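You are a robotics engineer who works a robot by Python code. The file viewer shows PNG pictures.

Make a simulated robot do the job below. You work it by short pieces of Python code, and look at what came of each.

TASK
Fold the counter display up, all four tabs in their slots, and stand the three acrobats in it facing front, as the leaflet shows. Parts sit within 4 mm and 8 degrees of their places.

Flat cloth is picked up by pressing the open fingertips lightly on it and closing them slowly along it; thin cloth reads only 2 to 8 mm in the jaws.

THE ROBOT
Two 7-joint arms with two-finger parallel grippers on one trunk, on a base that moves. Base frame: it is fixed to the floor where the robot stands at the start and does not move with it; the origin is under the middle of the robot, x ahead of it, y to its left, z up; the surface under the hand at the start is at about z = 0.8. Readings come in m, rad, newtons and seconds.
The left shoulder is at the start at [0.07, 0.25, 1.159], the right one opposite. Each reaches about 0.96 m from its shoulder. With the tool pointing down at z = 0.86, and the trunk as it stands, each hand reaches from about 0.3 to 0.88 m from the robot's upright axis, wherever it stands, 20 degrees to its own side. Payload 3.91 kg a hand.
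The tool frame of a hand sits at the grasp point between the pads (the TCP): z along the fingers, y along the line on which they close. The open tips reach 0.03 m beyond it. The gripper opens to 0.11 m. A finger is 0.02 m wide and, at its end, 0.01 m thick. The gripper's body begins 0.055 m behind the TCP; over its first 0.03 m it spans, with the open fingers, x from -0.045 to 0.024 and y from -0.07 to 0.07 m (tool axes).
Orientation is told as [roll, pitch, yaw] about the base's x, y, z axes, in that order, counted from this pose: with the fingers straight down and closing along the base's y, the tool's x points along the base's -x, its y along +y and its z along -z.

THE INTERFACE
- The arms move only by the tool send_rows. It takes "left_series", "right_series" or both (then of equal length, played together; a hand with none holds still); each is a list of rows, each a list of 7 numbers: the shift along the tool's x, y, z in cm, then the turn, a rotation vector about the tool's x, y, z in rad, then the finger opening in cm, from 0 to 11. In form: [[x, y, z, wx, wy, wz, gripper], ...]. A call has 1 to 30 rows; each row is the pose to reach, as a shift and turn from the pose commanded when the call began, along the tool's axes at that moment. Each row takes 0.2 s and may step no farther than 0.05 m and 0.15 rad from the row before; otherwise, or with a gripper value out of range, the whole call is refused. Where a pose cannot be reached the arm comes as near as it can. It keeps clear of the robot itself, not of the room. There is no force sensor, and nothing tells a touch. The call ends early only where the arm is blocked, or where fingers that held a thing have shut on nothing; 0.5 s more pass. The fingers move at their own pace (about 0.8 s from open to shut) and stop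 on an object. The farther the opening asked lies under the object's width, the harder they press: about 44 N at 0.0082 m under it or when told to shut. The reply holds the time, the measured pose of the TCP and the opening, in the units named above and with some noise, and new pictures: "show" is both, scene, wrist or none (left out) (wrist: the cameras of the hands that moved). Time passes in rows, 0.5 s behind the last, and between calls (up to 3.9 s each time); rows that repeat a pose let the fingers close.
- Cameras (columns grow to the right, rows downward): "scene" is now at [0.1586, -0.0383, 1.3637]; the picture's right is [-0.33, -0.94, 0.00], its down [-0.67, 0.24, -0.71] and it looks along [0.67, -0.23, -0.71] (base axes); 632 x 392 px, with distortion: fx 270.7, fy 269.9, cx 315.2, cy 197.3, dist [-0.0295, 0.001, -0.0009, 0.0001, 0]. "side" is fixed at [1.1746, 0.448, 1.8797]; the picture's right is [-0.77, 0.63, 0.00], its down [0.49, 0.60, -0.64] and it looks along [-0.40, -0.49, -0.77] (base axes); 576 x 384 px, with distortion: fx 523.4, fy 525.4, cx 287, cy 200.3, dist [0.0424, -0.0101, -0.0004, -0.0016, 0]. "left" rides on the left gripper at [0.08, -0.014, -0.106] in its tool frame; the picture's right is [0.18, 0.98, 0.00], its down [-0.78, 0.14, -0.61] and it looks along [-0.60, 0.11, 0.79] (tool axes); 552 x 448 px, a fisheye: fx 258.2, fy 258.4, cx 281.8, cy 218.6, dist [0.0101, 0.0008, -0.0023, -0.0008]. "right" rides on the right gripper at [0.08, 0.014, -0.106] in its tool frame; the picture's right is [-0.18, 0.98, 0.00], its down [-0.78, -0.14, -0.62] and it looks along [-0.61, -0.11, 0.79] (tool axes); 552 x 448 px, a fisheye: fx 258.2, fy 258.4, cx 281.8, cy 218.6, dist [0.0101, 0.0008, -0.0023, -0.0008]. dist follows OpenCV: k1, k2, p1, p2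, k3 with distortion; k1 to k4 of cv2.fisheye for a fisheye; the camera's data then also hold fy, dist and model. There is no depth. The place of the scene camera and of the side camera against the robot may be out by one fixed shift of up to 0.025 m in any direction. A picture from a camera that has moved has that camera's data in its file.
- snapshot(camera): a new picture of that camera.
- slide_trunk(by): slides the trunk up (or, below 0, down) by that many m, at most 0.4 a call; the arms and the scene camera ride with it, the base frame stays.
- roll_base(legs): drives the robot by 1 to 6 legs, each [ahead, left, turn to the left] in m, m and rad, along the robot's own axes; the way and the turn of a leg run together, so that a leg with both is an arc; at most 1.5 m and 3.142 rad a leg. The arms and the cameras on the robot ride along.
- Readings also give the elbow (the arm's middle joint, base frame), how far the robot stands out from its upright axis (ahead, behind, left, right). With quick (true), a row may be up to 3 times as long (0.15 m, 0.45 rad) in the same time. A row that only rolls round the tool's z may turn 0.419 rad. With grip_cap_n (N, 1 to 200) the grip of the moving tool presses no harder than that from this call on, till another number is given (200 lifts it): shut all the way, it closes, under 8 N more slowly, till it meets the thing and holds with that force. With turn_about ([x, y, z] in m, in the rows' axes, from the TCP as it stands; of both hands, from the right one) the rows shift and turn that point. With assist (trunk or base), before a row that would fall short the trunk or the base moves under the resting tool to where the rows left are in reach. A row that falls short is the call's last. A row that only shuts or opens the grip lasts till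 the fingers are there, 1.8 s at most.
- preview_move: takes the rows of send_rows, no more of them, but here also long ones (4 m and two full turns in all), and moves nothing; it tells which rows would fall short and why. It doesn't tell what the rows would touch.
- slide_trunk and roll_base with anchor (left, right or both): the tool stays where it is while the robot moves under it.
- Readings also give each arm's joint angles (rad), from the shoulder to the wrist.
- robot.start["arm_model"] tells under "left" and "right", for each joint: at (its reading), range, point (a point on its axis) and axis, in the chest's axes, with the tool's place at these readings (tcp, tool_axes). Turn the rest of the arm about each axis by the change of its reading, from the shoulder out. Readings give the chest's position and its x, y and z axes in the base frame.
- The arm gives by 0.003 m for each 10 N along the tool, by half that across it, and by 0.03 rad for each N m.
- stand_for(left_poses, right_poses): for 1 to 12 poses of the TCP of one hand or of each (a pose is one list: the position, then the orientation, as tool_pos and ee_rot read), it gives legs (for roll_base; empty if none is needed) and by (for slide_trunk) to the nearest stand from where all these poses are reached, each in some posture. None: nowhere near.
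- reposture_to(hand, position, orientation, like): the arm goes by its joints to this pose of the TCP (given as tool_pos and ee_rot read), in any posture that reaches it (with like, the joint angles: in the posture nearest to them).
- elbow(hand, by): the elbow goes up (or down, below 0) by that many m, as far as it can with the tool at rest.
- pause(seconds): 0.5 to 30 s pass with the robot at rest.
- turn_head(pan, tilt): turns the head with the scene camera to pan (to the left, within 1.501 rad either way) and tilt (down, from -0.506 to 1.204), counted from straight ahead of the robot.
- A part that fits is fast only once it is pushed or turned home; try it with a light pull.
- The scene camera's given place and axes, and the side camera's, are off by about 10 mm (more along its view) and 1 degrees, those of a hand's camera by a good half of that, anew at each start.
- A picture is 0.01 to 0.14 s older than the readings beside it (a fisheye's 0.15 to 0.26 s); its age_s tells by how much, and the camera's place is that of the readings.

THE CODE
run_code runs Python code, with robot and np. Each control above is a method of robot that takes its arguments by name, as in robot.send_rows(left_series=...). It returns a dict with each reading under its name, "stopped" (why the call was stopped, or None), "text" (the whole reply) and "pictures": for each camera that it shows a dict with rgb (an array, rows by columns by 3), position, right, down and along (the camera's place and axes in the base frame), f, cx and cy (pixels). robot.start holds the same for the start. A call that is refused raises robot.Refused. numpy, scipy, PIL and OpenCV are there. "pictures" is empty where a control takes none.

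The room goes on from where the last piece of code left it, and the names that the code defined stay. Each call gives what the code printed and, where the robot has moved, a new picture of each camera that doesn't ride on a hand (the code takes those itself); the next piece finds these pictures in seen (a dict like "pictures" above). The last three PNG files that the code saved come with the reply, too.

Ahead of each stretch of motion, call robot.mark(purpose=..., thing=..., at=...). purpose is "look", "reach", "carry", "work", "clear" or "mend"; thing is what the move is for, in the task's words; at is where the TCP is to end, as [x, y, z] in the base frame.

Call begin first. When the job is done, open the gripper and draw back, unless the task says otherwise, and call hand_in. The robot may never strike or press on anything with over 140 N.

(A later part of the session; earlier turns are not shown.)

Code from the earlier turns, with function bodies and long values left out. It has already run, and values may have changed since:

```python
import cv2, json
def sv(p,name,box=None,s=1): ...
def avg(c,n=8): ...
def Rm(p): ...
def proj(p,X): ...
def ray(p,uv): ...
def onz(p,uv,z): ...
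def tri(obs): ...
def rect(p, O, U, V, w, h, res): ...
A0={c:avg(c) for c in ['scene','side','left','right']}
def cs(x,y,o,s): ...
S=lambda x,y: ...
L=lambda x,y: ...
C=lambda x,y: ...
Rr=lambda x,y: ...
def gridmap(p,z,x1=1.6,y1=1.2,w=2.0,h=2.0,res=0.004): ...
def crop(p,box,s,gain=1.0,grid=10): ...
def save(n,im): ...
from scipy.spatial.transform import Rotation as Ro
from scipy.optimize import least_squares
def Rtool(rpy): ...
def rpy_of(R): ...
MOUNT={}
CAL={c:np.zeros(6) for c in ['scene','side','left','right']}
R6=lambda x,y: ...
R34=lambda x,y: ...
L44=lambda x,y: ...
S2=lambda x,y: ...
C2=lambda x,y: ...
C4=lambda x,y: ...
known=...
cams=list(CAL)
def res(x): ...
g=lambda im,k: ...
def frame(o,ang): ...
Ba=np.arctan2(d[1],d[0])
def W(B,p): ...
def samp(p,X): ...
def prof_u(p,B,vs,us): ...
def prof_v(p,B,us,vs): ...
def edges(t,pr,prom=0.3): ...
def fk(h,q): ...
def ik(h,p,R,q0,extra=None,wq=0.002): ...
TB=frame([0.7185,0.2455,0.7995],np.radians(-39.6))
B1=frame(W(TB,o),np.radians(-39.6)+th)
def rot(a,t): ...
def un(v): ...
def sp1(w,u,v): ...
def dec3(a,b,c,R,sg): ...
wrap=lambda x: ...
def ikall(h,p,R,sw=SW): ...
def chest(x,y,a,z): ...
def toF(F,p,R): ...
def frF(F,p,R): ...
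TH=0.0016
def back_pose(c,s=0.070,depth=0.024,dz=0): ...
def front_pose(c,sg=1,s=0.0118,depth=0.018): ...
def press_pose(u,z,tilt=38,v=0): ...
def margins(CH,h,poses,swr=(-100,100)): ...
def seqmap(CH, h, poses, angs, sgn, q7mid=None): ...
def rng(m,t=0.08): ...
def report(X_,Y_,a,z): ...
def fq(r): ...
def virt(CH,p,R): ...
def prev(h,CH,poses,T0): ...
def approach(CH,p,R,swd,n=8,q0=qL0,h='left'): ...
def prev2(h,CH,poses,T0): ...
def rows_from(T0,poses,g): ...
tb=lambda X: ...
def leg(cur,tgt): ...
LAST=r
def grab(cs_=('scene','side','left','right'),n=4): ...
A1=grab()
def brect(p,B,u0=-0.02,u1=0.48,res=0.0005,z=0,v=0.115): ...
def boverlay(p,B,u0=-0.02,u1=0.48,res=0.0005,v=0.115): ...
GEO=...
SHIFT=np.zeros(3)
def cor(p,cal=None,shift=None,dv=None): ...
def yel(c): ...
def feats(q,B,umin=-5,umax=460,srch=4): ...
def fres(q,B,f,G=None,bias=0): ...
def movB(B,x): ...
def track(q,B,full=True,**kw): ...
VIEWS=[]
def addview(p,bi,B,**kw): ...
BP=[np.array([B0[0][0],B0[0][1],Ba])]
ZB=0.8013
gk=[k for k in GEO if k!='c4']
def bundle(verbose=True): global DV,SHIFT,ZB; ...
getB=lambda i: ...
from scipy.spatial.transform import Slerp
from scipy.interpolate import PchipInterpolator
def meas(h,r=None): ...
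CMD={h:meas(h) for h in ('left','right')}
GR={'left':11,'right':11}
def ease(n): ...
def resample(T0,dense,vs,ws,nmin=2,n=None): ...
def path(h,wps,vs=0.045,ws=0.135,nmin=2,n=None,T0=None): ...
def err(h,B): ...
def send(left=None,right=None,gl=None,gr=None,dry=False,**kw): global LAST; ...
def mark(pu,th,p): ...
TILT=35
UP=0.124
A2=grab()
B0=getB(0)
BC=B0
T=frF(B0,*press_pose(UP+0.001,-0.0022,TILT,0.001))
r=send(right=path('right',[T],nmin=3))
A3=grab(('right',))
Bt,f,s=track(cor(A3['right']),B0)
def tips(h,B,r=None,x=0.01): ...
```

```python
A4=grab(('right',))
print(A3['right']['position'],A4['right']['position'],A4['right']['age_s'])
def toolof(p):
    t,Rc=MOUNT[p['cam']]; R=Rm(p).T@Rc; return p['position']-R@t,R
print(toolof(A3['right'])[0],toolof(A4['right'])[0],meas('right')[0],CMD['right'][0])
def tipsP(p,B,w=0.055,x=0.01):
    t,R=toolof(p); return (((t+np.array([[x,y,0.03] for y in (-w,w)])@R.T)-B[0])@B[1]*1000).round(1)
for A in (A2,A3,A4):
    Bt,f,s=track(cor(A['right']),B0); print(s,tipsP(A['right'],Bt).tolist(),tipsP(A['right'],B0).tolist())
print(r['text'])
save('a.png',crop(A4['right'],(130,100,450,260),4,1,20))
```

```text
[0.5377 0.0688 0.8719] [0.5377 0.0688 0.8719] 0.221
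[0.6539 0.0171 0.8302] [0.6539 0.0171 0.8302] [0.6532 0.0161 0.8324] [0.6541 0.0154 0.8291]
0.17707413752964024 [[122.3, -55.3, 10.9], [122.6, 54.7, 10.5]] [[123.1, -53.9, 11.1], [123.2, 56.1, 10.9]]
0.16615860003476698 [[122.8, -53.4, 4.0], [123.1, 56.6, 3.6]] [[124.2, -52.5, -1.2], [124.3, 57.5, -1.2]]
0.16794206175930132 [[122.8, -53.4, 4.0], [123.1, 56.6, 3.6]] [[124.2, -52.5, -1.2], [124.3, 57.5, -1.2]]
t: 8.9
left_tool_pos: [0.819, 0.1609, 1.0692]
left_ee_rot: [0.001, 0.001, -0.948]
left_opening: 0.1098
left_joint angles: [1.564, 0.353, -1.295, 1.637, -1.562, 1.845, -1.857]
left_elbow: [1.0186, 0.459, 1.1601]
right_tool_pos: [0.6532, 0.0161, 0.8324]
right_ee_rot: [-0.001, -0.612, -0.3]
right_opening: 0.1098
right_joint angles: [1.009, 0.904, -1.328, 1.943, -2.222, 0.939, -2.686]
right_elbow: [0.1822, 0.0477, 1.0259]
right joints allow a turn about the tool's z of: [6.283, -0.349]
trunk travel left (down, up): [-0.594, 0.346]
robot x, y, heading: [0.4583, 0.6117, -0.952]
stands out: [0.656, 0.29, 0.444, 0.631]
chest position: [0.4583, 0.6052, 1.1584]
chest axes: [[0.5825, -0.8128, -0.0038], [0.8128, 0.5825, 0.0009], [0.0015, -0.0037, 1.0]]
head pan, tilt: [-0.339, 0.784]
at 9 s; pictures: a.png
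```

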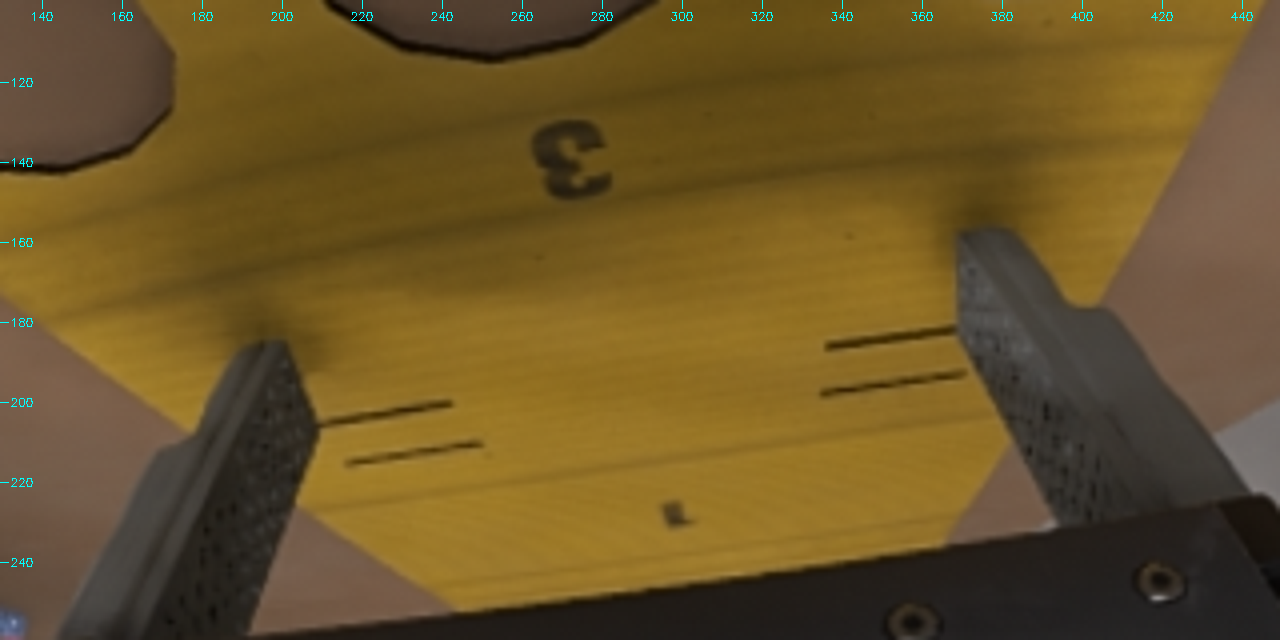

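```python
def settle(t=0.5):
    global LAST
    r=robot.pause(seconds=t); LAST={**LAST,**r}
    for h in ('left','right'): print(' settled',h,*err(h,BC),r[h+'_opening'])
    return r
r=settle(); print(r['t'])
A4=grab(('right',))
print(toolof(A4['right'])[0],meas('right')[0],CMD['right'][0])
Bt,f,s=track(cor(A4['right']),B0); print(s,tipsP(A4['right'],Bt).tolist(),tipsP(A4['right'],B0).tolist())
save('a.png',crop(A4['right'],(130,100,450,260),4,1,20))
```

```text
settled left [-0.4 -0.1  0. ] [0. 0. 0.] 0.1098
 settled right [-1.2  0.5  3.2] [-0.0016 -0.0001  0.0005] 0.1098
9.4
[0.6538 0.0171 0.8301] [0.6531 0.0162 0.8323] [0.6541 0.0154 0.8291]
0.1653560503827627 [[123.3, -53.0, 1.2], [123.5, 57.0, 0.9]] [[124.2, -52.4, -1.2], [124.3, 57.6, -1.2]]
at 9 s; pictures: scene, side, a.png
```

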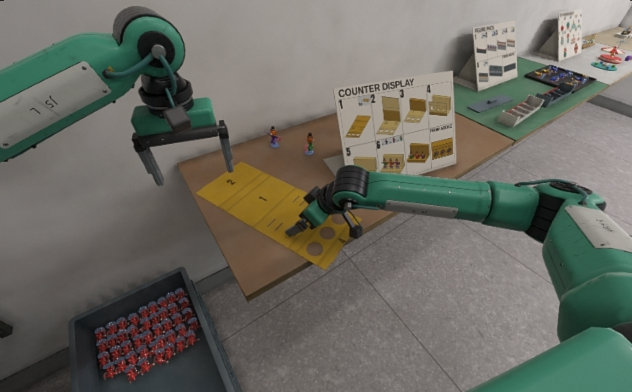

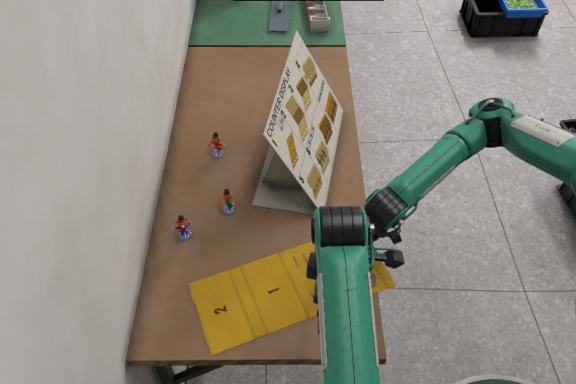

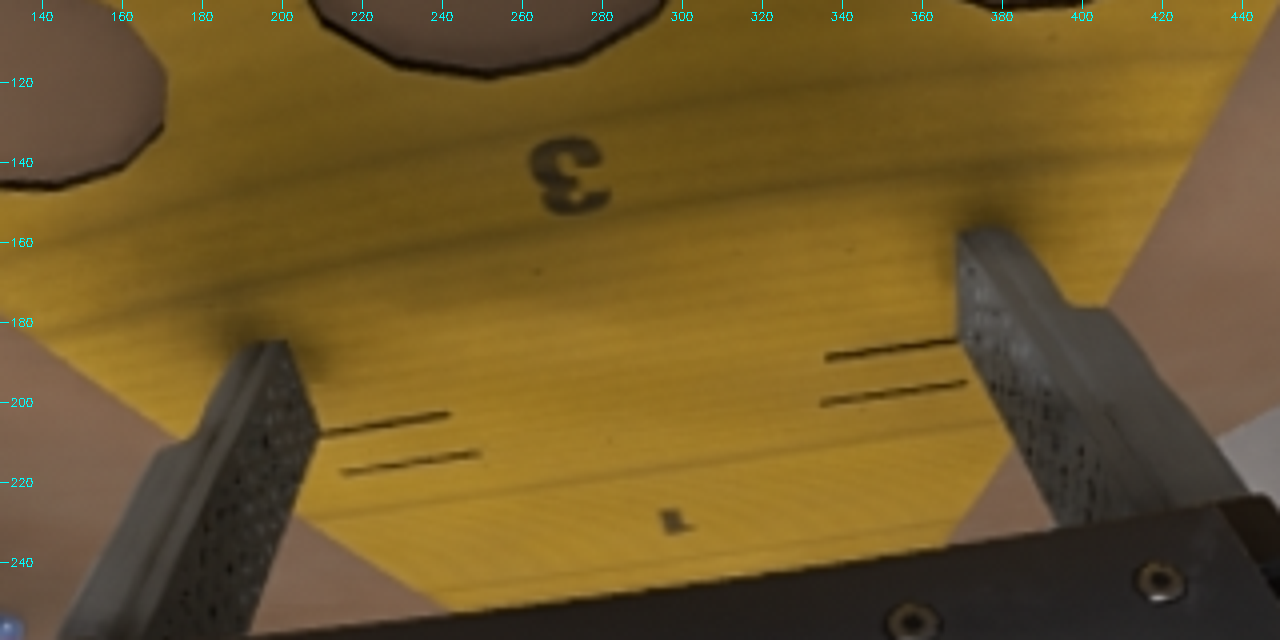

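```python
B1=(np.r_[B1[0][:2],B0[0][2]],B1[1]); BC=B1
T=frF(B1,*toF(B0,*CMD['right']))
mark('work','counter display',T[0])
r=send(right=path('right',[T],vs=0.018)); settle()
A5=grab(); Q5={c:cor(A5[c]) for c in A5}
save('a.png',np.vstack([boverlay(Q5[c],B1) for c in ('scene','left','side')]))
save('b.png',np.hstack([crop(A5[c],(0,0,552,448),1.4,1,50) for c in ('left','right')]))
```

```text
right 8 rows; err [-2.   1.7  3.5] [ 0.0008 -0.0061  0.0006] open 0.11 q [0.972, 0.686, -1.328, 1.998, -2.501, 1.182, -2.295] elbow [-0.23 -0.45  0.18]
t 11.4 stopped None chest z 1.1583 {"right joints allow a turn about the tool's z of": [5.934, -1.745]}
 settled left [-0.4  0.   0.2] [0. 0. 0.] 0.1098
 settled right [-2.   1.7  3.5] [-0.0008 -0.0041  0.0004] 0.11
at 12 s; pictures: scene, side, a.png, b.png
```

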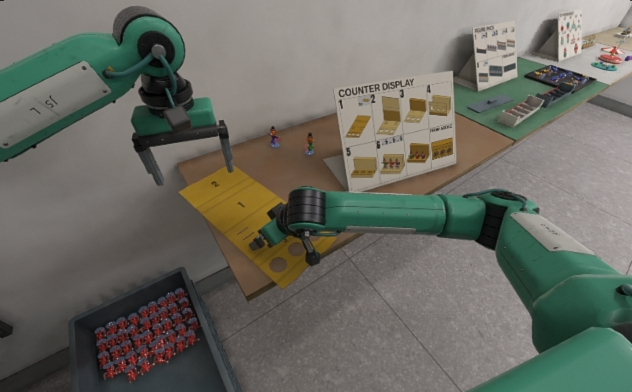

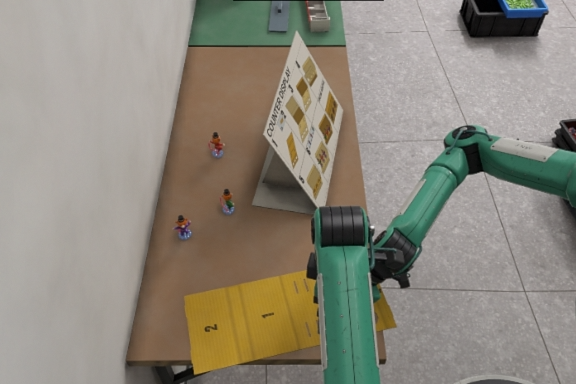

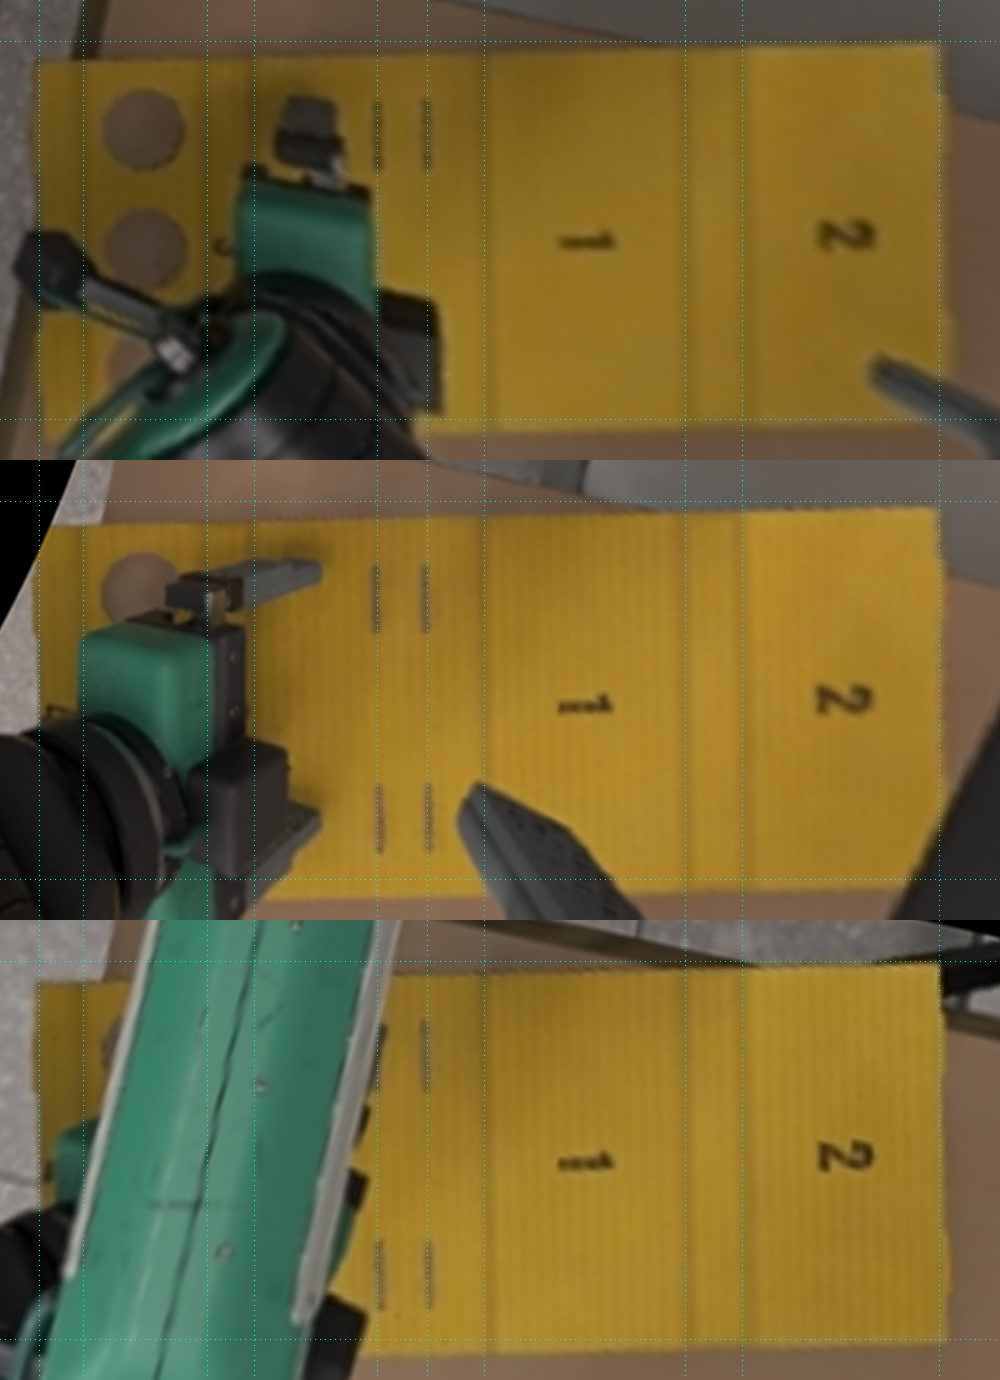

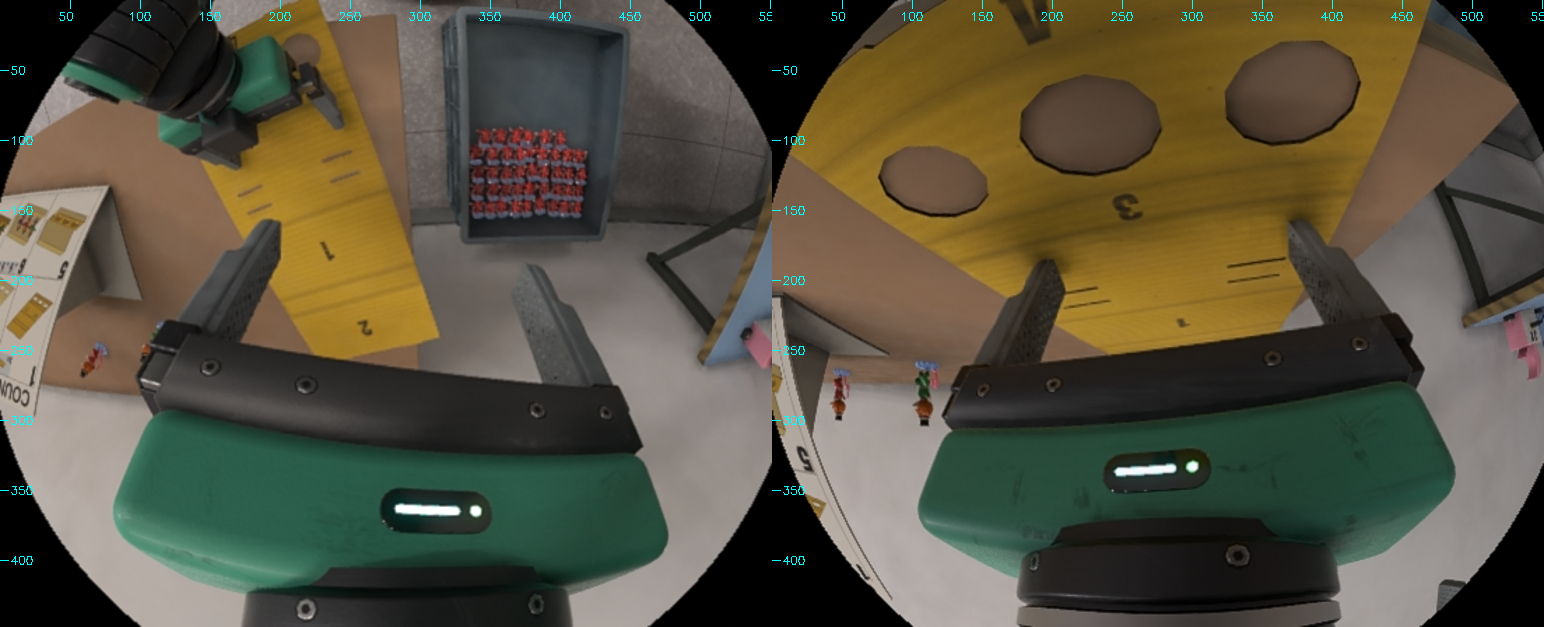

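```python
def grab(cs_=('scene','side','left','right'),n=4):
    o={}
    for c in cs_:
        p=avg(c,n); p['cam']=c
        if c in MOUNT:
            t,R=meas(c); t0,R0_=toolof(p); p['defl']=np.r_[(t-t0)@BC[1]*1000,Ro.from_matrix(R@R0_.T).as_rotvec()@BC[1]]; print(c,'defl',p['defl'])
            p['position']=t+R@MOUNT[c][0]; p['right'],p['down'],p['along']=MOUNT[c][1]@R.T; p['open']=LAST[c+'_opening']
        o[c]=p
    return o
A5=grab()
Bg=movB(B1,np.array([0,-0.008,0,0,0,0.02])); BP.append(np.array([*Bg[0][:2],np.arctan2(Bg[1][1,0],Bg[1][0,0])]))
for c in A5: addview(A5[c],1,Bg)
bundle(); B2=getB(1); BC=B2
bl=lambda X,B=None:((np.asarray(X)-(B or BC)[0])@(B or BC)[1]*1000)
print('corner',bl(TB[0]),'edge far',bl(W(TB,[0.4,0,0])))
print('finger corner back',tb(W(B2,[0.413,0.095-0.022,0])),'front',tb(W(B2,[0.020,0.095-0.018,0])))
for c in ('left','right'):
    Bt,f,s=track(cor(A5[c]),B2); print(c,s,bl(W(Bt,[[0.15,0,0],[0.42,0.09,0]])),tipsP(A5['right'],Bt).tolist())
```

```text
left defl [-0.4696  2.342   0.7393 -0.0006  0.0007  0.0028]
right defl [-0.7929  0.3715  1.9802 -0.0017  0.0014  0.0016]
scene 122 0.15 [0.3 0.5 0.1] [-0.0007 -0.0001  0.0013]
side 90 0.2 [ 0.1  0.2 -0.2] [-0.0007 -0.0005  0.0004]
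left 102 0.14 [-0.4  0.6  0.3] [-0.0014  0.0007  0.0029]
right 119 0.22 [ 0.2 -0.2  0.4] [ 0.0011 -0.0001  0.0037]
scene [ 0.0044 -0.0041  0.0095 -0.0111 -0.0188  0.0154] [0.0015 0.0076 0.0076 0.0015 0.0017 0.0014]
side [ 0.0134  0.0074 -0.0095 -0.0001 -0.0022 -0.0031] [0.0034 0.003  0.0016 0.0026 0.0028 0.0017]
left [-0.0035  0.0001 -0.0021  0.0062  0.0056  0.0078] [0.0004 0.0004 0.0006 0.0014 0.0015 0.0014]
right [-0.0033  0.0054 -0.0084 -0.0163 -0.0021 -0.0003] [0.0004 0.0004 0.0005 0.0009 0.0012 0.001 ]
shift [-0.0006  0.016  -0.0038] z 0.8013137263190109 0.000484939870303648 bias [ 0.0053 -0.011  -0.1007  0.0021]
{'e0': -0.97, 'c6': 21.87, 'c5': 83.4, 'c4': 106.8, 'sA': 168.88, 'sB': 193.34, 'c1': 222.76, 'c2': 322.67, 'c3': 351.85, 'e1': 450.82, 'hw': 94.65, 'hu': 52.52, 'hv': 59.88, 'hr': 20.51}
[[-0.     -0.0001 -0.0001 -0.0002  0.0003 -0.0008]
 [ 0.      0.     -0.0001 -0.0001 -0.0001 -0.001 ]
 [ 0.0001  0.0003  0.      0.0019 -0.0005 -0.0002]
 [ 0.0001  0.      0.0001 -0.0003  0.0001 -0.0003]
 [ 0.0004  0.     -0.0008 -0.0012 -0.      0.0004]
 [ 0.0007  0.0003  0.0002  0.0003 -0.0016 -0.0011]
 [-0.      0.0001 -0.     -0.     -0.0005  0.0001]
 [-0.0015  0.     -0.0004 -0.0005  0.0014  0.0009]
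 [ 0.     -0.      0.0001  0.0001  0.      0.0008]
 [ 0.     -0.      0.      0.0001  0.0001  0.0009]
 [-0.0003 -0.      0.0005  0.0001  0.0001 -0.0002]
 [ 0.0004 -0.0003 -0.0002 -0.0001  0.0005  0.0003]]
[array([  0.5429,   0.049 , -17.3273]), array([  0.6069,   0.1279, -25.7832])] [0.0004 0.0004 0.0013 0.0005 0.0005 0.0015]
corner [ 49.3626 154.4717  -1.8137] edge far [437.7884  58.9445  -1.8137]
finger corner back [0.3726 0.0077 0.0018] front [-0.01   -0.0822  0.0018]
left 0.13971236761315278 [[149.8426   0.2434   0.2153]
 [419.8224  90.3038  -0.0194]] [[122.4, -44.4, 0.8], [125.0, 65.6, 0.8]]
right 0.19800872242545478 [[150.1968  -0.4073   0.1962]
 [420.1684  89.6776   0.2875]] [[122.1, -43.7, 0.9], [124.6, 66.3, 0.8]]
at 12 s; pictures: none, as the robot has not moved
```

```python
G_=lambda k:GEO[k]/1000
LB=(G_('c2')-G_('c1'),G_('c3')-G_('c2')); LFr=(G_('c4')-G_('c5'),G_('c5')-G_('c6')); UC1=G_('c1'); UC4=G_('c4'); HW=0.0948
print(LB,LFr)
def back_pose(c,s=0.072,depth=0.023,dz=0,du=0):
    a=np.radians(np.cumsum(c)); p=np.array([UC1+du,HW-depth+0.03,-TH/2+dz])
    for l,t in zip((*LB,s),a): p=p+l*np.array([np.cos(t),0,np.sin(t)])
    x=-np.array([np.cos(a[2]),0,np.sin(a[2])]); z=np.array([0,-1.,0]); return p,np.stack([x,np.cross(z,x),z],1)
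def boxpts(x,y,z,n=4): return np.array(np.meshgrid(np.linspace(*x,n),np.linspace(*y,n),np.linspace(*z,n))).reshape(3,-1).T
def handpts(h,g):
    w=g/200; s=-1 if h=='left' else 1
    return np.vstack([boxpts((-.01,.01),(w,w+.01),(0.008,.03)),boxpts((-.01,.01),(-w-.01,-w),(0.008,.03)),boxpts((-.01,.01),(w,w+.016),(-.055,.008)),boxpts((-.01,.01),(-w-.016,-w),(-.055,.008)),
      boxpts((-.026,.026),(-.07,.07),(-.11,-.055),6),boxpts((-.055,-.02),(-.025,.025),(-.12,-.055)),boxpts((.06,.105),(s*.014-.018,s*.014+.018),(-.14,-.095)),boxpts((-.045,.045),(-.045,.045),(-.23,-.11),5)])
def clear_table(h,poses,g):
    o=[]
    for i,(p,R) in enumerate(poses):
        X=tb(p+handpts(h,g[i] if np.ndim(g) else g)@R.T); d=np.linalg.norm(np.maximum(np.c_[-X[:,0],X[:,1],X[:,2]-0.002],0),axis=1); o.append(min(d.min(),0.553-X[:,0].max()))
    return (np.array(o)*1000).round()
from scipy.spatial import cKDTree
def clear_other(h,poses,g,To=None):
    oh='left' if h=='right' else 'right'; To=To or CMD[oh]; t=cKDTree(To[0]+handpts(oh,GR[oh])@To[1].T)
    return np.array([t.query(p+handpts(h,g[i] if np.ndim(g) else g)@R.T)[0].min()*1000 for i,(p,R) in enumerate(poses)]).round()
def CHnow(): return (np.array(LAST['chest position']),np.array(LAST['chest axes']).T)
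CMD['left']=meas('left')
Tw=frF(B2,*back_pose((0,0,0),depth=-0.04,dz=0.03,du=-0.005)); Tp=frF(B2,*back_pose((0,0,0),depth=-0.008))
ap,q=approach(CHnow(),*Tw,-45,n=12,q0=np.array(LAST['left_joint angles']))
pl=path('left',ap+[Tp],n=None); print(len(pl))
gl=np.interp(np.arange(len(pl)),[0,len(pl)*0.5,len(pl)*0.7],[11,11,3])
print(clear_table('left',pl,gl)); print(clear_other('left',pl,gl))
print(bl([p for p,R in pl]).round()[::3])
rows=np.array(rows_from(CMD['left'],pl,gl)); print(np.linalg.norm(np.diff(rows[:,3:6],axis=0),axis=1))
```

```text
(np.float64(0.09991024904081963), np.float64(0.02918648984901623)) (np.float64(0.02339876537964483), np.float64(0.061532819026913765))
67
[237. 237. 236. 235. 234. 232. 229. 227. 224. 221. 219. 216. 214. 212. 211. 210. 206. 201. 196. 191. 185. 179. 173. 167. 161. 155. 150. 145. 141. 137. 133.
 130. 126. 123. 121. 122. 123. 124. 125. 124. 121. 118. 117. 118. 120. 114. 106.  99.  90.  82.  75.  68.  62.  58.  54.  53.  54.  57.  61.  64.  66.  67.
  67.  61.  52.  44.  37.]
[ 93.  94.  95.  96.  97.  97.  98.  99. 100. 102. 103. 105. 107. 109. 112. 110. 104.  99.  94.  88.  84.  82.  82.  84.  86.  89.  94.  98. 103. 109. 113.
 112. 111. 110. 110. 110. 111. 113. 117. 121. 127. 134. 142. 151. 159. 168. 177. 186. 194. 201. 209. 217. 224. 229. 233. 236. 240. 244. 248. 251. 253. 253.
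 253. 249. 243. 238. 234.]
[[177. 122. 267.]
 [176. 119. 264.]
 [176. 115. 260.]
 [175. 110. 254.]
 [177. 103. 248.]
 [180.  96. 242.]
 [185.  88. 235.]
 [192.  82. 229.]
 [202.  76. 221.]
 [214.  71. 214.]
 [229.  68. 205.]
 [247.  67. 194.]
 [267.  69. 182.]
 [288.  74. 167.]
 [310.  81. 151.]
 [332.  91. 133.]
 [353. 103. 113.]
 [372. 116.  93.]
 [388. 130.  74.]
 [401. 149.  58.]
 [412. 163.  43.]
 [421. 159.  21.]
 [424. 133.  -1.]]
[0.034  0.0401 0.0461 0.0518 0.0574 0.0628 0.0679 0.0729 0.0775 0.0823 0.0867 0.0909 0.0949 0.0987 0.1025 0.106  0.1092 0.1122 0.115  0.1184 0.1209 0.1232
 0.1254 0.1289 0.1309 0.1326 0.1343 0.1386 0.1409 0.1425 0.1442 0.1509 0.1544 0.1569 0.1597 0.1705 0.1773 0.1824 0.1882 0.2029 0.2163 0.2251 0.2346 0.2481
 0.27   0.2798 0.2892 0.2976 0.3091 0.3184 0.3184 0.3157 0.3102 0.3021 0.2913 0.276  0.2588 0.2404 0.2213 0.2017 0.1818 0.1618 0.046  0.0001 0.     0.    ]
at 12 s; pictures: none, as the robot has not moved
```

```python
def clear_blank(h,poses,g,B):
    o=[]
    for i,(p,R) in enumerate(poses):
        X=bl(p+handpts(h,g[i] if np.ndim(g) else g)@R.T,B); o.append(np.linalg.norm(np.maximum(np.abs(X-[225,0,-1])-[229,95,1],0),axis=1).min())
    return np.round(o)
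Tw=frF(B2,*back_pose((0,0,0),depth=-0.05,dz=0.045,du=-0.012))
ap,q=approach(CHnow(),*Tw,-50,n=20,q0=np.array(LAST['left_joint angles'])); print(q)
c1,c2=clear_table('left',ap,11),clear_blank('left',ap,11,B2); print(c1,c2)
assert min(c1.min(),c2.min())>35
mark('reach','counter display back flap',frF(B2,*back_pose((0,0,0)))[0])
r=robot.reposture_to(hand='left',position=[float(v) for v in Tw[0]],orientation=[float(v) for v in rpy_of(Tw[1])],like=[float(v) for v in q]); print(r['text']); LAST={**LAST,**r}
CMD['left']=Tw; settle()
A6=grab()
save('a.png',crop(A6['left'],(0,0,552,448),2,1,50))
save('b.png',boverlay(cor(A6['left']),B2))
```

```text
[ 0.6292  0.4331 -0.4798  1.0748 -0.9396  0.9025  3.1064]
[231. 220. 213. 211. 198. 183. 168. 154. 144. 135. 128. 125. 125. 129. 130. 100.  67.  47.  54.  75.] [235. 227. 219. 211. 198. 183. 168. 155. 144. 136. 128. 125. 125. 117. 117. 100.  64.  34.  28.  51.]
Traceback (most recent call last):
  File "code32", line 10, in <module>
    assert min(c1.min(),c2.min())>35
           ^^^^^^^^^^^^^^^^^^^^^^^^^
AssertionError
at 12 s; pictures: none, as the robot has not moved
```

```python
Tg=frF(B2,*back_pose((0,0,0)))
for sw in (-60,-40,-20,0): print(sw,ikall('left',*toF(CHnow(),*Tg),np.radians([sw]))[0],ikall('left',*toF(CHnow(),*Tp),np.radians([sw]))[0])
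Tw=frF(B2,*back_pose((0,0,0),depth=-0.07,dz=0.04,du=-0.012)); Tw=(Tw[0],Tw[1]@rot([0,0,1.],np.radians(20))[0])
ap,q=approach(CHnow(),*Tw,-35,n=20,q0=np.array(LAST['left_joint angles'])); print(q)
c1,c2=clear_table('left',ap,11),clear_blank('left',ap,11,B2); print(c1,c2)
```

```text
-60 [[ 0.7568  0.2211 -0.4431  0.7046 -0.9836  0.9774  2.9194]] [[ 0.7015  0.2673 -0.3989  0.7909 -1.0154  0.9976  2.9612]]
-40 [[ 0.8259  0.3151 -0.7911  0.7046 -0.5921  0.889   2.8101]] [[ 0.775   0.3755 -0.7468  0.7909 -0.6266  0.8957  2.8445]]
-20 [[ 0.9273  0.38   -1.1553  0.7046 -0.1673  0.8427  2.6582]] [[ 0.8879  0.4523 -1.117   0.7909 -0.198   0.8397  2.6774]]
0 [[ 1.0489  0.406  -1.5316  0.7046  0.2694  0.849   2.492 ]] [[ 1.0273  0.4854 -1.5048  0.7909  0.2469  0.8431  2.4909]]
[ 0.68    0.5624 -0.7136  1.0913 -0.6392  0.8289  2.626 ]
[229. 216. 207. 200. 186. 170. 154. 140. 128. 119. 110. 105. 102. 103. 107. 105.  74.  62.  75.  99.] [232. 223. 213. 200. 186. 170. 154. 140. 128. 119. 111. 105. 103. 105. 109. 105.  70.  42.  46.  70.]
at 12 s; pictures: none, as the robot has not moved
```

```python
mark('reach','counter display back flap',Tg[0])
r=robot.reposture_to(hand='left',position=[float(v) for v in Tw[0]],orientation=[float(v) for v in rpy_of(Tw[1])],like=[float(v) for v in q]); print(r['text']); LAST={**LAST,**r}
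CMD['left']=Tw; settle()
A6=grab()
save('a.png',crop(A6['left'],(0,0,552,448),2,1,50))
save('b.png',boverlay(cor(A6['left']),B2))
```

```text
t: 17.7
left_tool_pos: [1.0623, 0.1233, 0.8402]
left_ee_rot: [-1.567, -0.349, -0.45]
left_opening: 0.1098
left_joint angles: [0.693, 0.583, -0.756, 1.101, -0.588, 0.812, 2.604]
left_elbow: [1.0036, 0.6346, 0.905]
right_tool_pos: [0.716, 0.0888, 0.8317]
right_ee_rot: [-0.001, -0.615, -0.472]
right_opening: 0.11
right_joint angles: [0.972, 0.686, -1.328, 1.998, -2.499, 1.182, -2.295]
right_elbow: [0.2524, 0.0468, 0.9798]
trunk travel left (down, up): [-0.594, 0.346]
robot x, y, heading: [0.4583, 0.6117, -0.952]
stands out: [0.791, 0.29, 0.543, 0.564]
chest position: [0.4583, 0.6073, 1.159]
chest axes: [[0.5826, -0.8128, -0.0033], [0.8128, 0.5826, -0.0001], [0.002, -0.0026, 1.0]]
head pan, tilt: [-0.339, 0.784]
 settled left [ 1.7  0.2 -1.7] [ 0.0026 -0.0009  0.002 ] 0.1098
 settled right [-1.1  2.9  2.6] [-0.0009 -0.0041  0.0004] 0.11
left defl [ 1.8596  1.1278 -0.2885  0.0016  0.0009 -0.0015]
right defl [ 0.9796 -0.8231  1.1666  0.001   0.0004  0.0012]
at 18 s; pictures: scene, side, a.png, b.png
```

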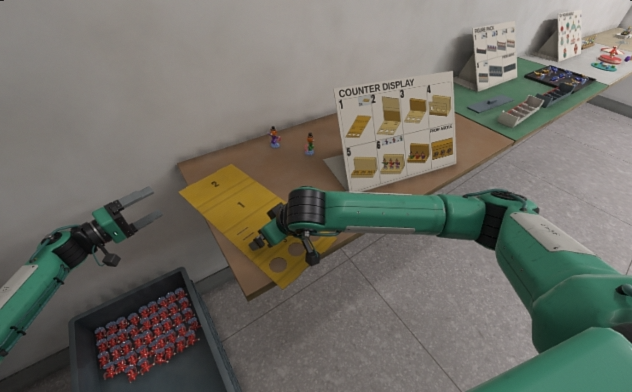

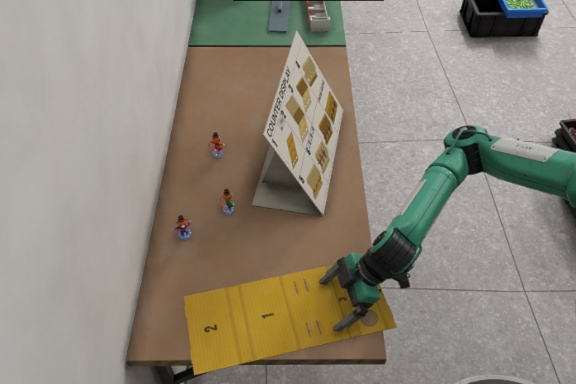

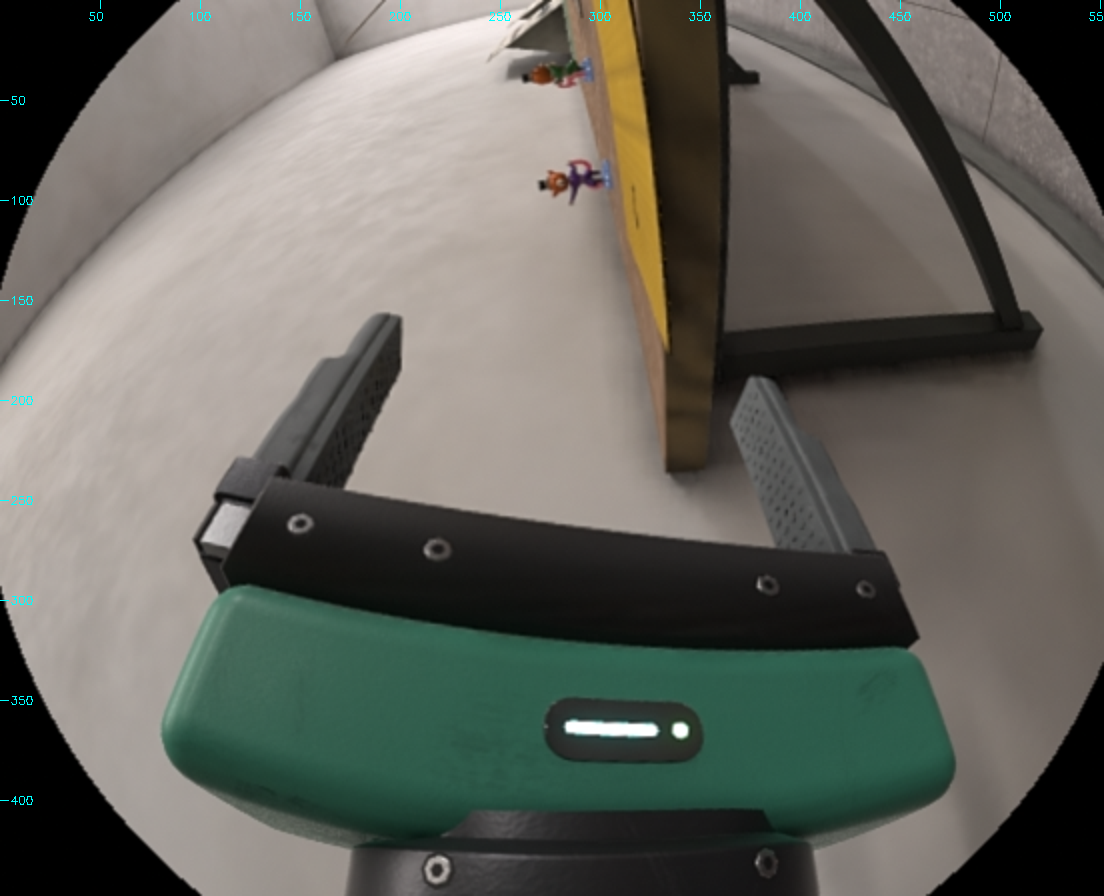

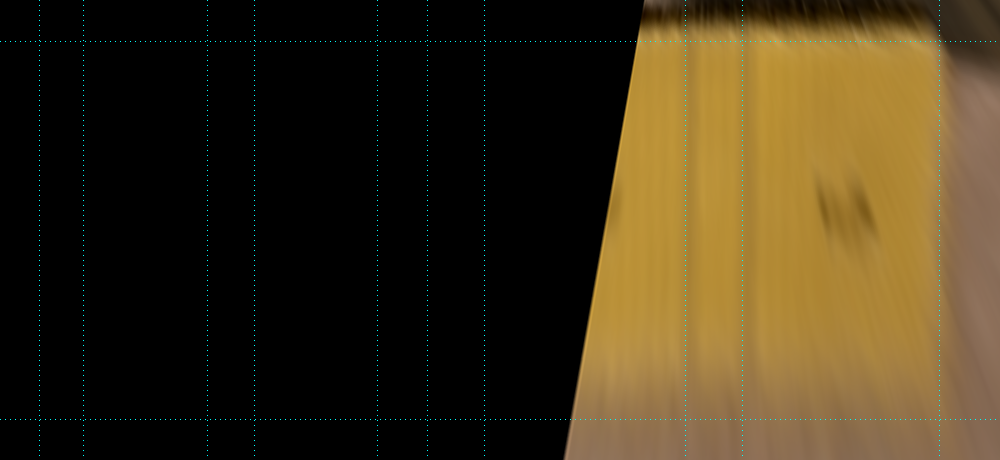

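```python
Tp=frF(B2,*back_pose((0,0,0),depth=0.004))
pl=path('left',[frF(B2,*back_pose((0,0,0),depth=-0.02,dz=0.002)),Tp],vs=0.02,ws=0.1)
r=send(left=pl,gl=np.interp(np.arange(len(pl)),[0,3],[8,2.0])); settle()
A7=grab(); Q7={c:cor(A7[c]) for c in A7}
def over(q,box,s,lines,gain=1.3,grid=20):
    im=crop(q,box,s,gain,grid)
    for X,col in lines:
        uv=(proj(q,X)-box[:2]+0.5)*s-0.5
        for a in uv.reshape(-1,2): cv2.circle(im,(int(round(a[0])),int(round(a[1]))),1,col,-1)
    return im
def seg(a,b,st=0.003): a,b=np.array(a,float),np.array(b,float); return np.linspace(a,b,max(2,int(np.linalg.norm(b-a)/st)+1))
def finger_lines(h):
    T=meas(h); w=LAST[h+'_opening']/2; o=[]
    for y in (-w,w): o+=[(W(T,seg([.01,y,-.02],[.01,y,.03])),(255,0,0)),(W(T,seg([.01,y,.03],[-.01,y,.03])),(255,0,0))]
    return o
def blank_lines(B):
    cy=(0,255,255); o=[(W(B,seg([0,s*HW,0],[G_('e1'),s*HW,0])),cy) for s in (1,-1)]
    return o+[(W(B,seg([G_(k),HW,0],[G_(k),-HW,0],0.01)),cy) for k in ('e0','c6','c5','c4','c1','c2','c3','e1')]
save('a.png',over(Q7['left'],(200,20,360,280),4.5,finger_lines('left')+blank_lines(B2)))
Bt,f,s=track(Q7['right'],B2); print(s,bl(W(Bt,[[0.15,0,0],[0.42,0.09,0]])),tipsP(A7['right'],Bt).tolist())
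for c in ('scene','side'):
    Bt,f,s=track(Q7[c],B2,False); print(c,s,bl(W(Bt,[[0.15,0,0],[0.42,0.09,0]])))
```

```text
left 7 rows; err [ 2.1  0.7 -0.9] [-0.0032 -0.001   0.002 ] open 0.0201 q [0.806, 0.38, -0.836, 0.782, -0.522, 0.867, 2.8] elbow [0.01 0.4  0.11]
t 20.6 stopped None chest z 1.159 {"left joints allow a turn about the tool's z of": [5.934, -0.349]}
 settled left [ 2.2  0.8 -0.9] [-0.0032 -0.001   0.002 ] 0.0201
 settled right [-1.1  3.   2.6] [-0.0009 -0.0041  0.0004] 0.11
left defl [ 1.7175  1.5187 -1.0907  0.0011  0.004  -0.0021]
right defl [ 1.0436 -0.78    1.1865  0.0008  0.001   0.0013]
0.17872925998001046 [[151.1006   0.9292  -0.6952]
 [421.0631  91.0417  -0.6283]] [[122.1, -43.7, 0.9], [124.6, 66.3, 0.8]]
scene 0.15592189776404625 [[150.7021   0.7218   0.    ]
 [420.7929  90.449    0.    ]]
side 0.19800726684935693 [[150.3978   0.5667   0.    ]
 [420.4311  90.4667   0.    ]]
at 21 s; pictures: scene, side, a.png
```

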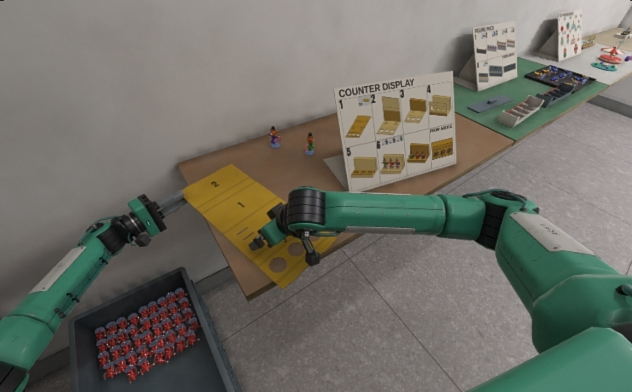

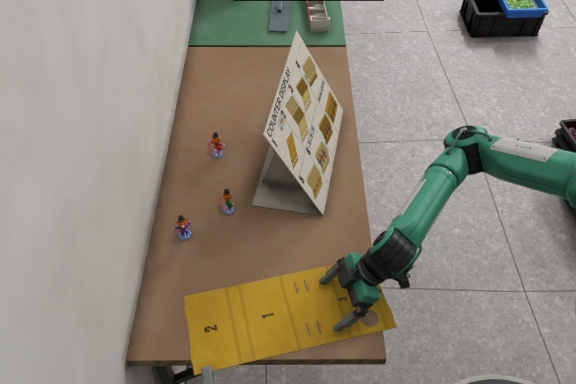

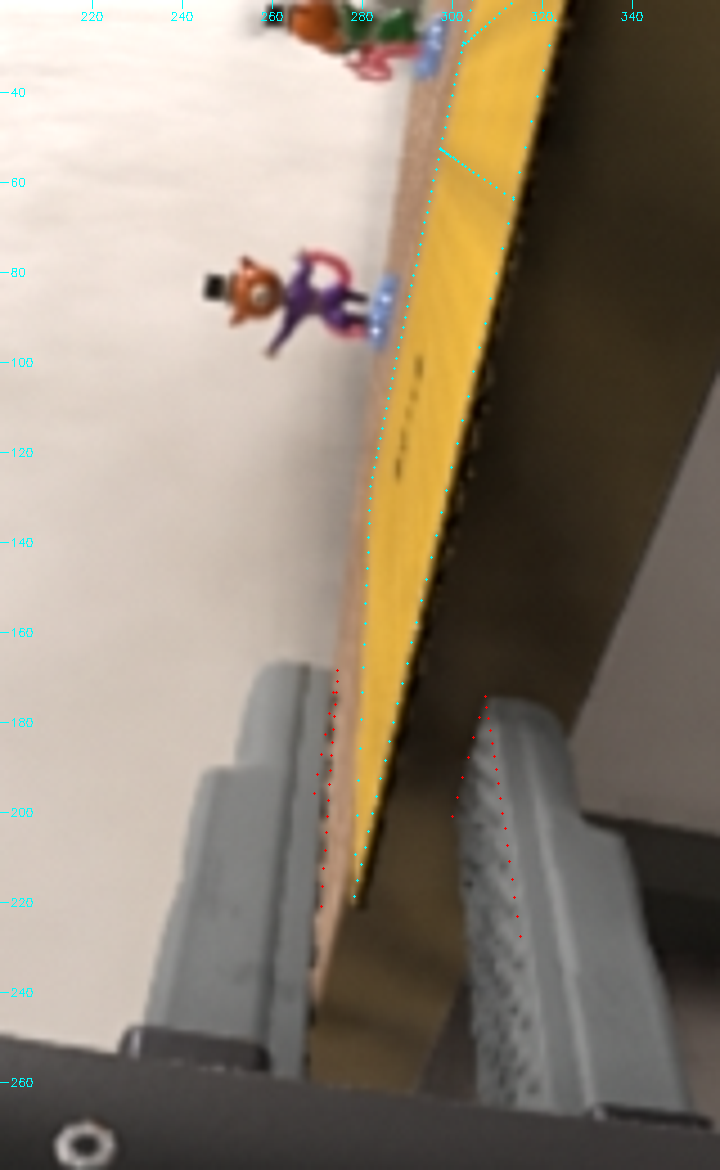

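```python
B2=movB(B2,np.array([0.0005,0.0005,0,0,0,0])); BC=B2
m=meas('left'); CMD['left']=(m[0]+B2[1]@np.array([0.0003,0,0.0004]),m[1])
SB=0.073
Tg=frF(B2,*back_pose((0,0,0),s=SB))
pl=path('left',[Tg],vs=0.01,nmin=3)
r=send(left=pl+[Tg,Tg],gl=[2.0]*len(pl)+[2.0,0],grip_cap_n=20); settle()
A8=grab(); Q8={c:cor(A8[c]) for c in A8}
save('a.png',over(Q8['left'],(200,20,360,280),4.5,finger_lines('left')+blank_lines(B2)))
Bt,f,s=track(Q8['right'],B2); print(s,tipsP(A8['right'],Bt).tolist())
```

```text
left 5 rows; err [-2.7 -1.7  1.2] [ 0.0028  0.004  -0.005 ] open 0.0008 q [0.834, 0.342, -0.852, 0.735, -0.527, 0.871, 2.803] elbow [0.01 0.38 0.11]
t 23.3 stopped None chest z 1.159 {"left joints allow a turn about the tool's z of": [5.934, -0.349]}
 settled left [-2.6 -1.7  1.1] [ 0.0028  0.004  -0.005 ] 0.0008
 settled right [-1.1  3.   2.6] [-0.001  -0.0081  0.0014] 0.11
left defl [ 0.1681 -0.3513 -1.275   0.0011  0.0018 -0.0011]
right defl [ 0.9311 -0.8298  1.2198  0.0006 -0.0024  0.0022]
0.1846818468764581 [[122.1, -43.7, 0.9], [124.6, 66.3, 0.8]]
at 24 s; pictures: scene, side, a.png
```

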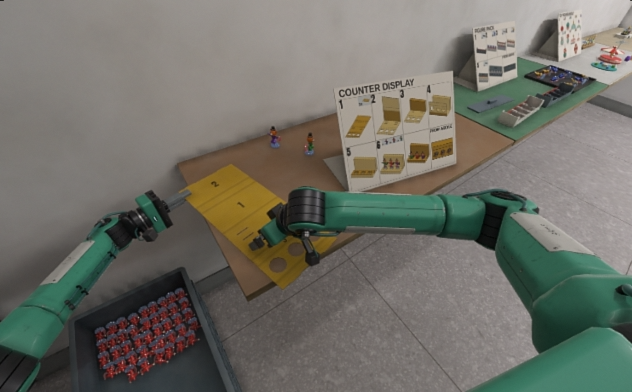

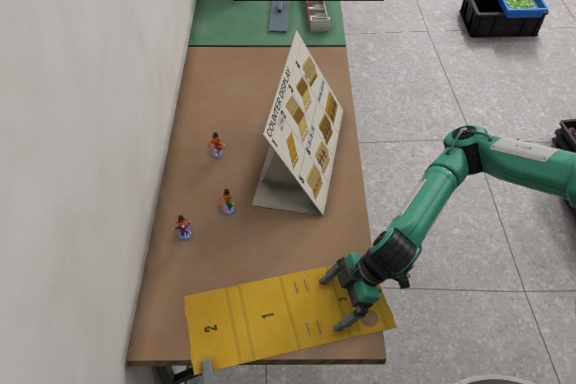

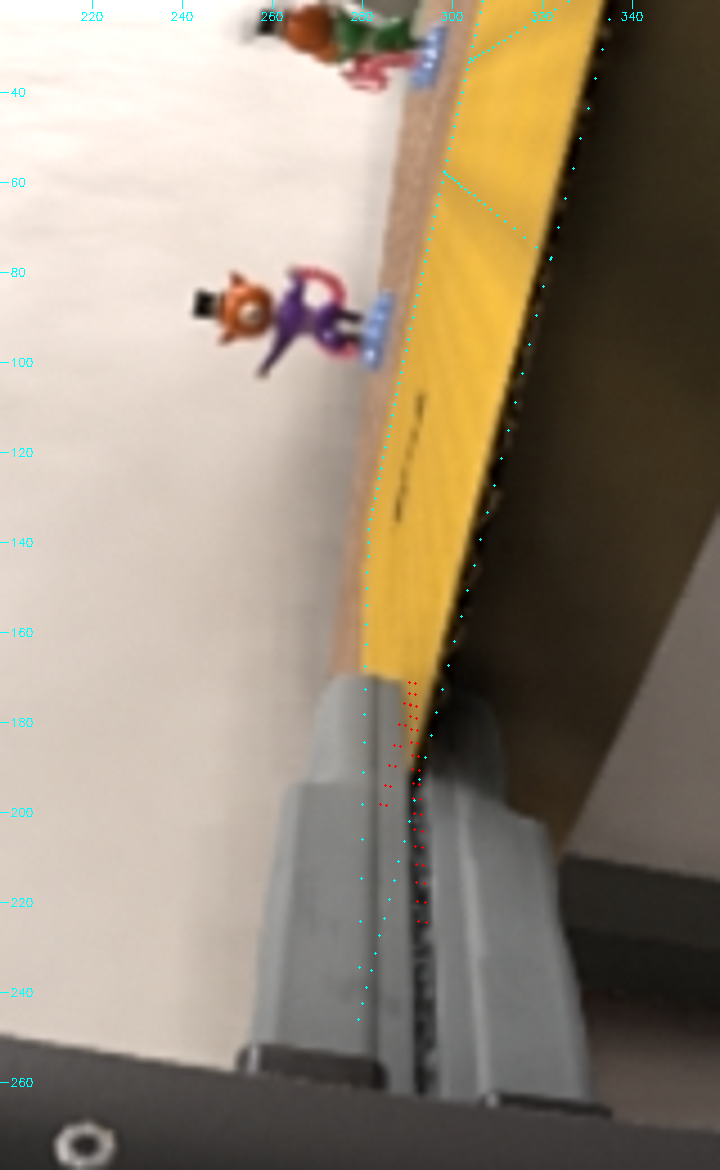

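```python
def nudge(T,B,d=(0,0,0),w=(0,0,0)): return (T[0]+B[1]@np.array(d,float),Ro.from_rotvec(B[1]@np.array(w,float)).as_matrix()@T[1])
CMD['left']=nudge(CMD['left'],B2,(-0.0009,-0.0005,0),(0.002,0.0003,-0.001))
GRB=toF(frF(B2,*back_pose((0,0,0),s=SB)),*CMD['left'])
def bpose(c,B=None): return frF(frF(B or B2,*back_pose(c,s=SB)),*GRB)
KEYB=np.array([(0,0,0),(20,22,8),(62,32,14),(108,36,20),(98,48,50),(84,66,92),(88,74,99),(90,81,99)],float)
tk=np.r_[0,np.cumsum(np.abs(np.diff(KEYB,axis=0)).sum(1))]; fB=PchipInterpolator(tk,KEYB)
def chain(c,o,Ls,sg):
    a=np.radians(np.cumsum(c)); P=[np.array([o,0,-TH/2])]
    for l,t in zip(Ls,a): P.append(P[-1]+l*np.array([sg*np.cos(t),0,np.sin(t)]))
    return np.array(P)
L2=G_('e1')-G_('c3'); L4=G_('c6')-G_('e0'); print(L2,L4)
chB=lambda c:chain(c,UC1,(*LB,L2),1); chF=lambda c:chain(c,UC4,(*LFr,L4),-1)
hp=bl(W(CMD['right'],handpts('right',11)))[:,[0,2]]
for t in np.linspace(tk[2],tk[-1],14):
    c=fB(t); P=chB(c); X=seg(P[2],P[3])[:,[0,2]]*1000
    print(c.round(),(P[3]*1000).round(1),cKDTree(hp).query(X)[0].min().round(),clear_table('left',[bpose(c)],0.2),clear_other('left',[bpose(c)],0.2))
dense=[bpose(fB(t)) for t in np.linspace(0,tk[-1],28)[1:]]; send(left=dense,dry=True)
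def chain_lines(B,P,col=(0,255,255)):
    o=[]
    for i in range(len(P)):
        o.append((W(B,seg(P[i]+[0,HW,0],P[i]-[0,HW,0],0.008)),col))
        if i: o+=[(W(B,seg(P[i-1]+[0,s*HW,0],P[i]+[0,s*HW,0],0.005)),col) for s in (1,-1)]
    return o
pl=resample(CMD['left'],[bpose(fB(t)) for t in np.linspace(0,tk[2],100)[1:]],0.02,0.12)
mark('work','counter display panel 1',bpose(KEYB[3])[0])
r=send(left=pl); settle()
A9=grab(); Q9={c:cor(A9[c]) for c in A9}
ln=chain_lines(B2,chB(KEYB[2]))
save('a.png',np.hstack([over(Q9['scene'],(150,130,330,300),4,ln),over(Q9['side'],(220,214,400,384),4,ln)]))
save('b.png',np.hstack([over(Q9[c],(0,0,552,448),1.4,ln,1,50) for c in ('left','right')]))
Bt,f,s=track(Q9['right'],B2,umax=215); print(s,tipsP(A9['right'],Bt).tolist())
```

```text
0.098970475611171 0.02283505026509035
[62. 32. 14.] [237.    0.  210.7] 135.0 [116.] [122.]
[78. 33. 15.] [175.3   0.  203.8] 94.0 [115.] [92.]
[95. 34. 17.] [114.4   0.  177.2] 29.0 [91.] [39.]
[106.  35.  19.] [ 78.4   0.  146.3] 2.0 [64.] [11.]
[107.  37.  23.] [ 72.3   0.  133. ] 0.0 [55.] [4.]
[105.  41.  32.] [ 74.8   0.  117.6] 1.0 [48.] [3.]
[100.  45.  43.] [82.6  0.  99.2] 0.0 [32.] [1.]
[97. 49. 53.] [92.9  0.  82.2] 1.0 [24.] [2.]
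[93. 53. 63.] [106.2   0.   68. ] 7.0 [25.] [9.]
[89. 56. 73.] [122.2   0.   54.8] 11.0 [25.] [25.]
[86. 60. 82.] [139.4   0.   41.8] 17.0 [24.] [30.]
[84. 65. 90.] [156.8   0.   29.1] 23.0 [25.] [34.]
[86. 70. 97.] [175.5   0.   15.3] 33.0 [25.] [37.]
[90. 81. 99.] [193.9   0.    4.7] 51.0 [21.] [42.]
every row is in reach
left 22 rows; err [-2.8  0.4  0.6] [ 0.0027 -0.0009  0.0019] open 0.0008 q [0.784, 0.677, -0.96, 1.801, -1.311, 0.248, 2.012] elbow [-0.01  0.51  0.14]
t 28.6 stopped None chest z 1.1594 {"left joints allow a turn about the tool's z of": [5.061, -3.316]}
 settled left [-2.7  0.5  0.6] [0.0027 0.0011 0.0019] 0.0008
 settled right [-1.2  3.2  2.6] [-0.0009 -0.0041  0.0024] 0.11
left defl [ 0.0797  0.5272 -0.3921  0.0002  0.0035 -0.0006]
right defl [ 0.9502 -0.744   1.2293  0.0008  0.0007  0.0021]
0.17371675030972944 [[122.1, -43.7, 0.9], [124.7, 66.2, 0.7]]
at 29 s; pictures: scene, side, a.png, b.png
```

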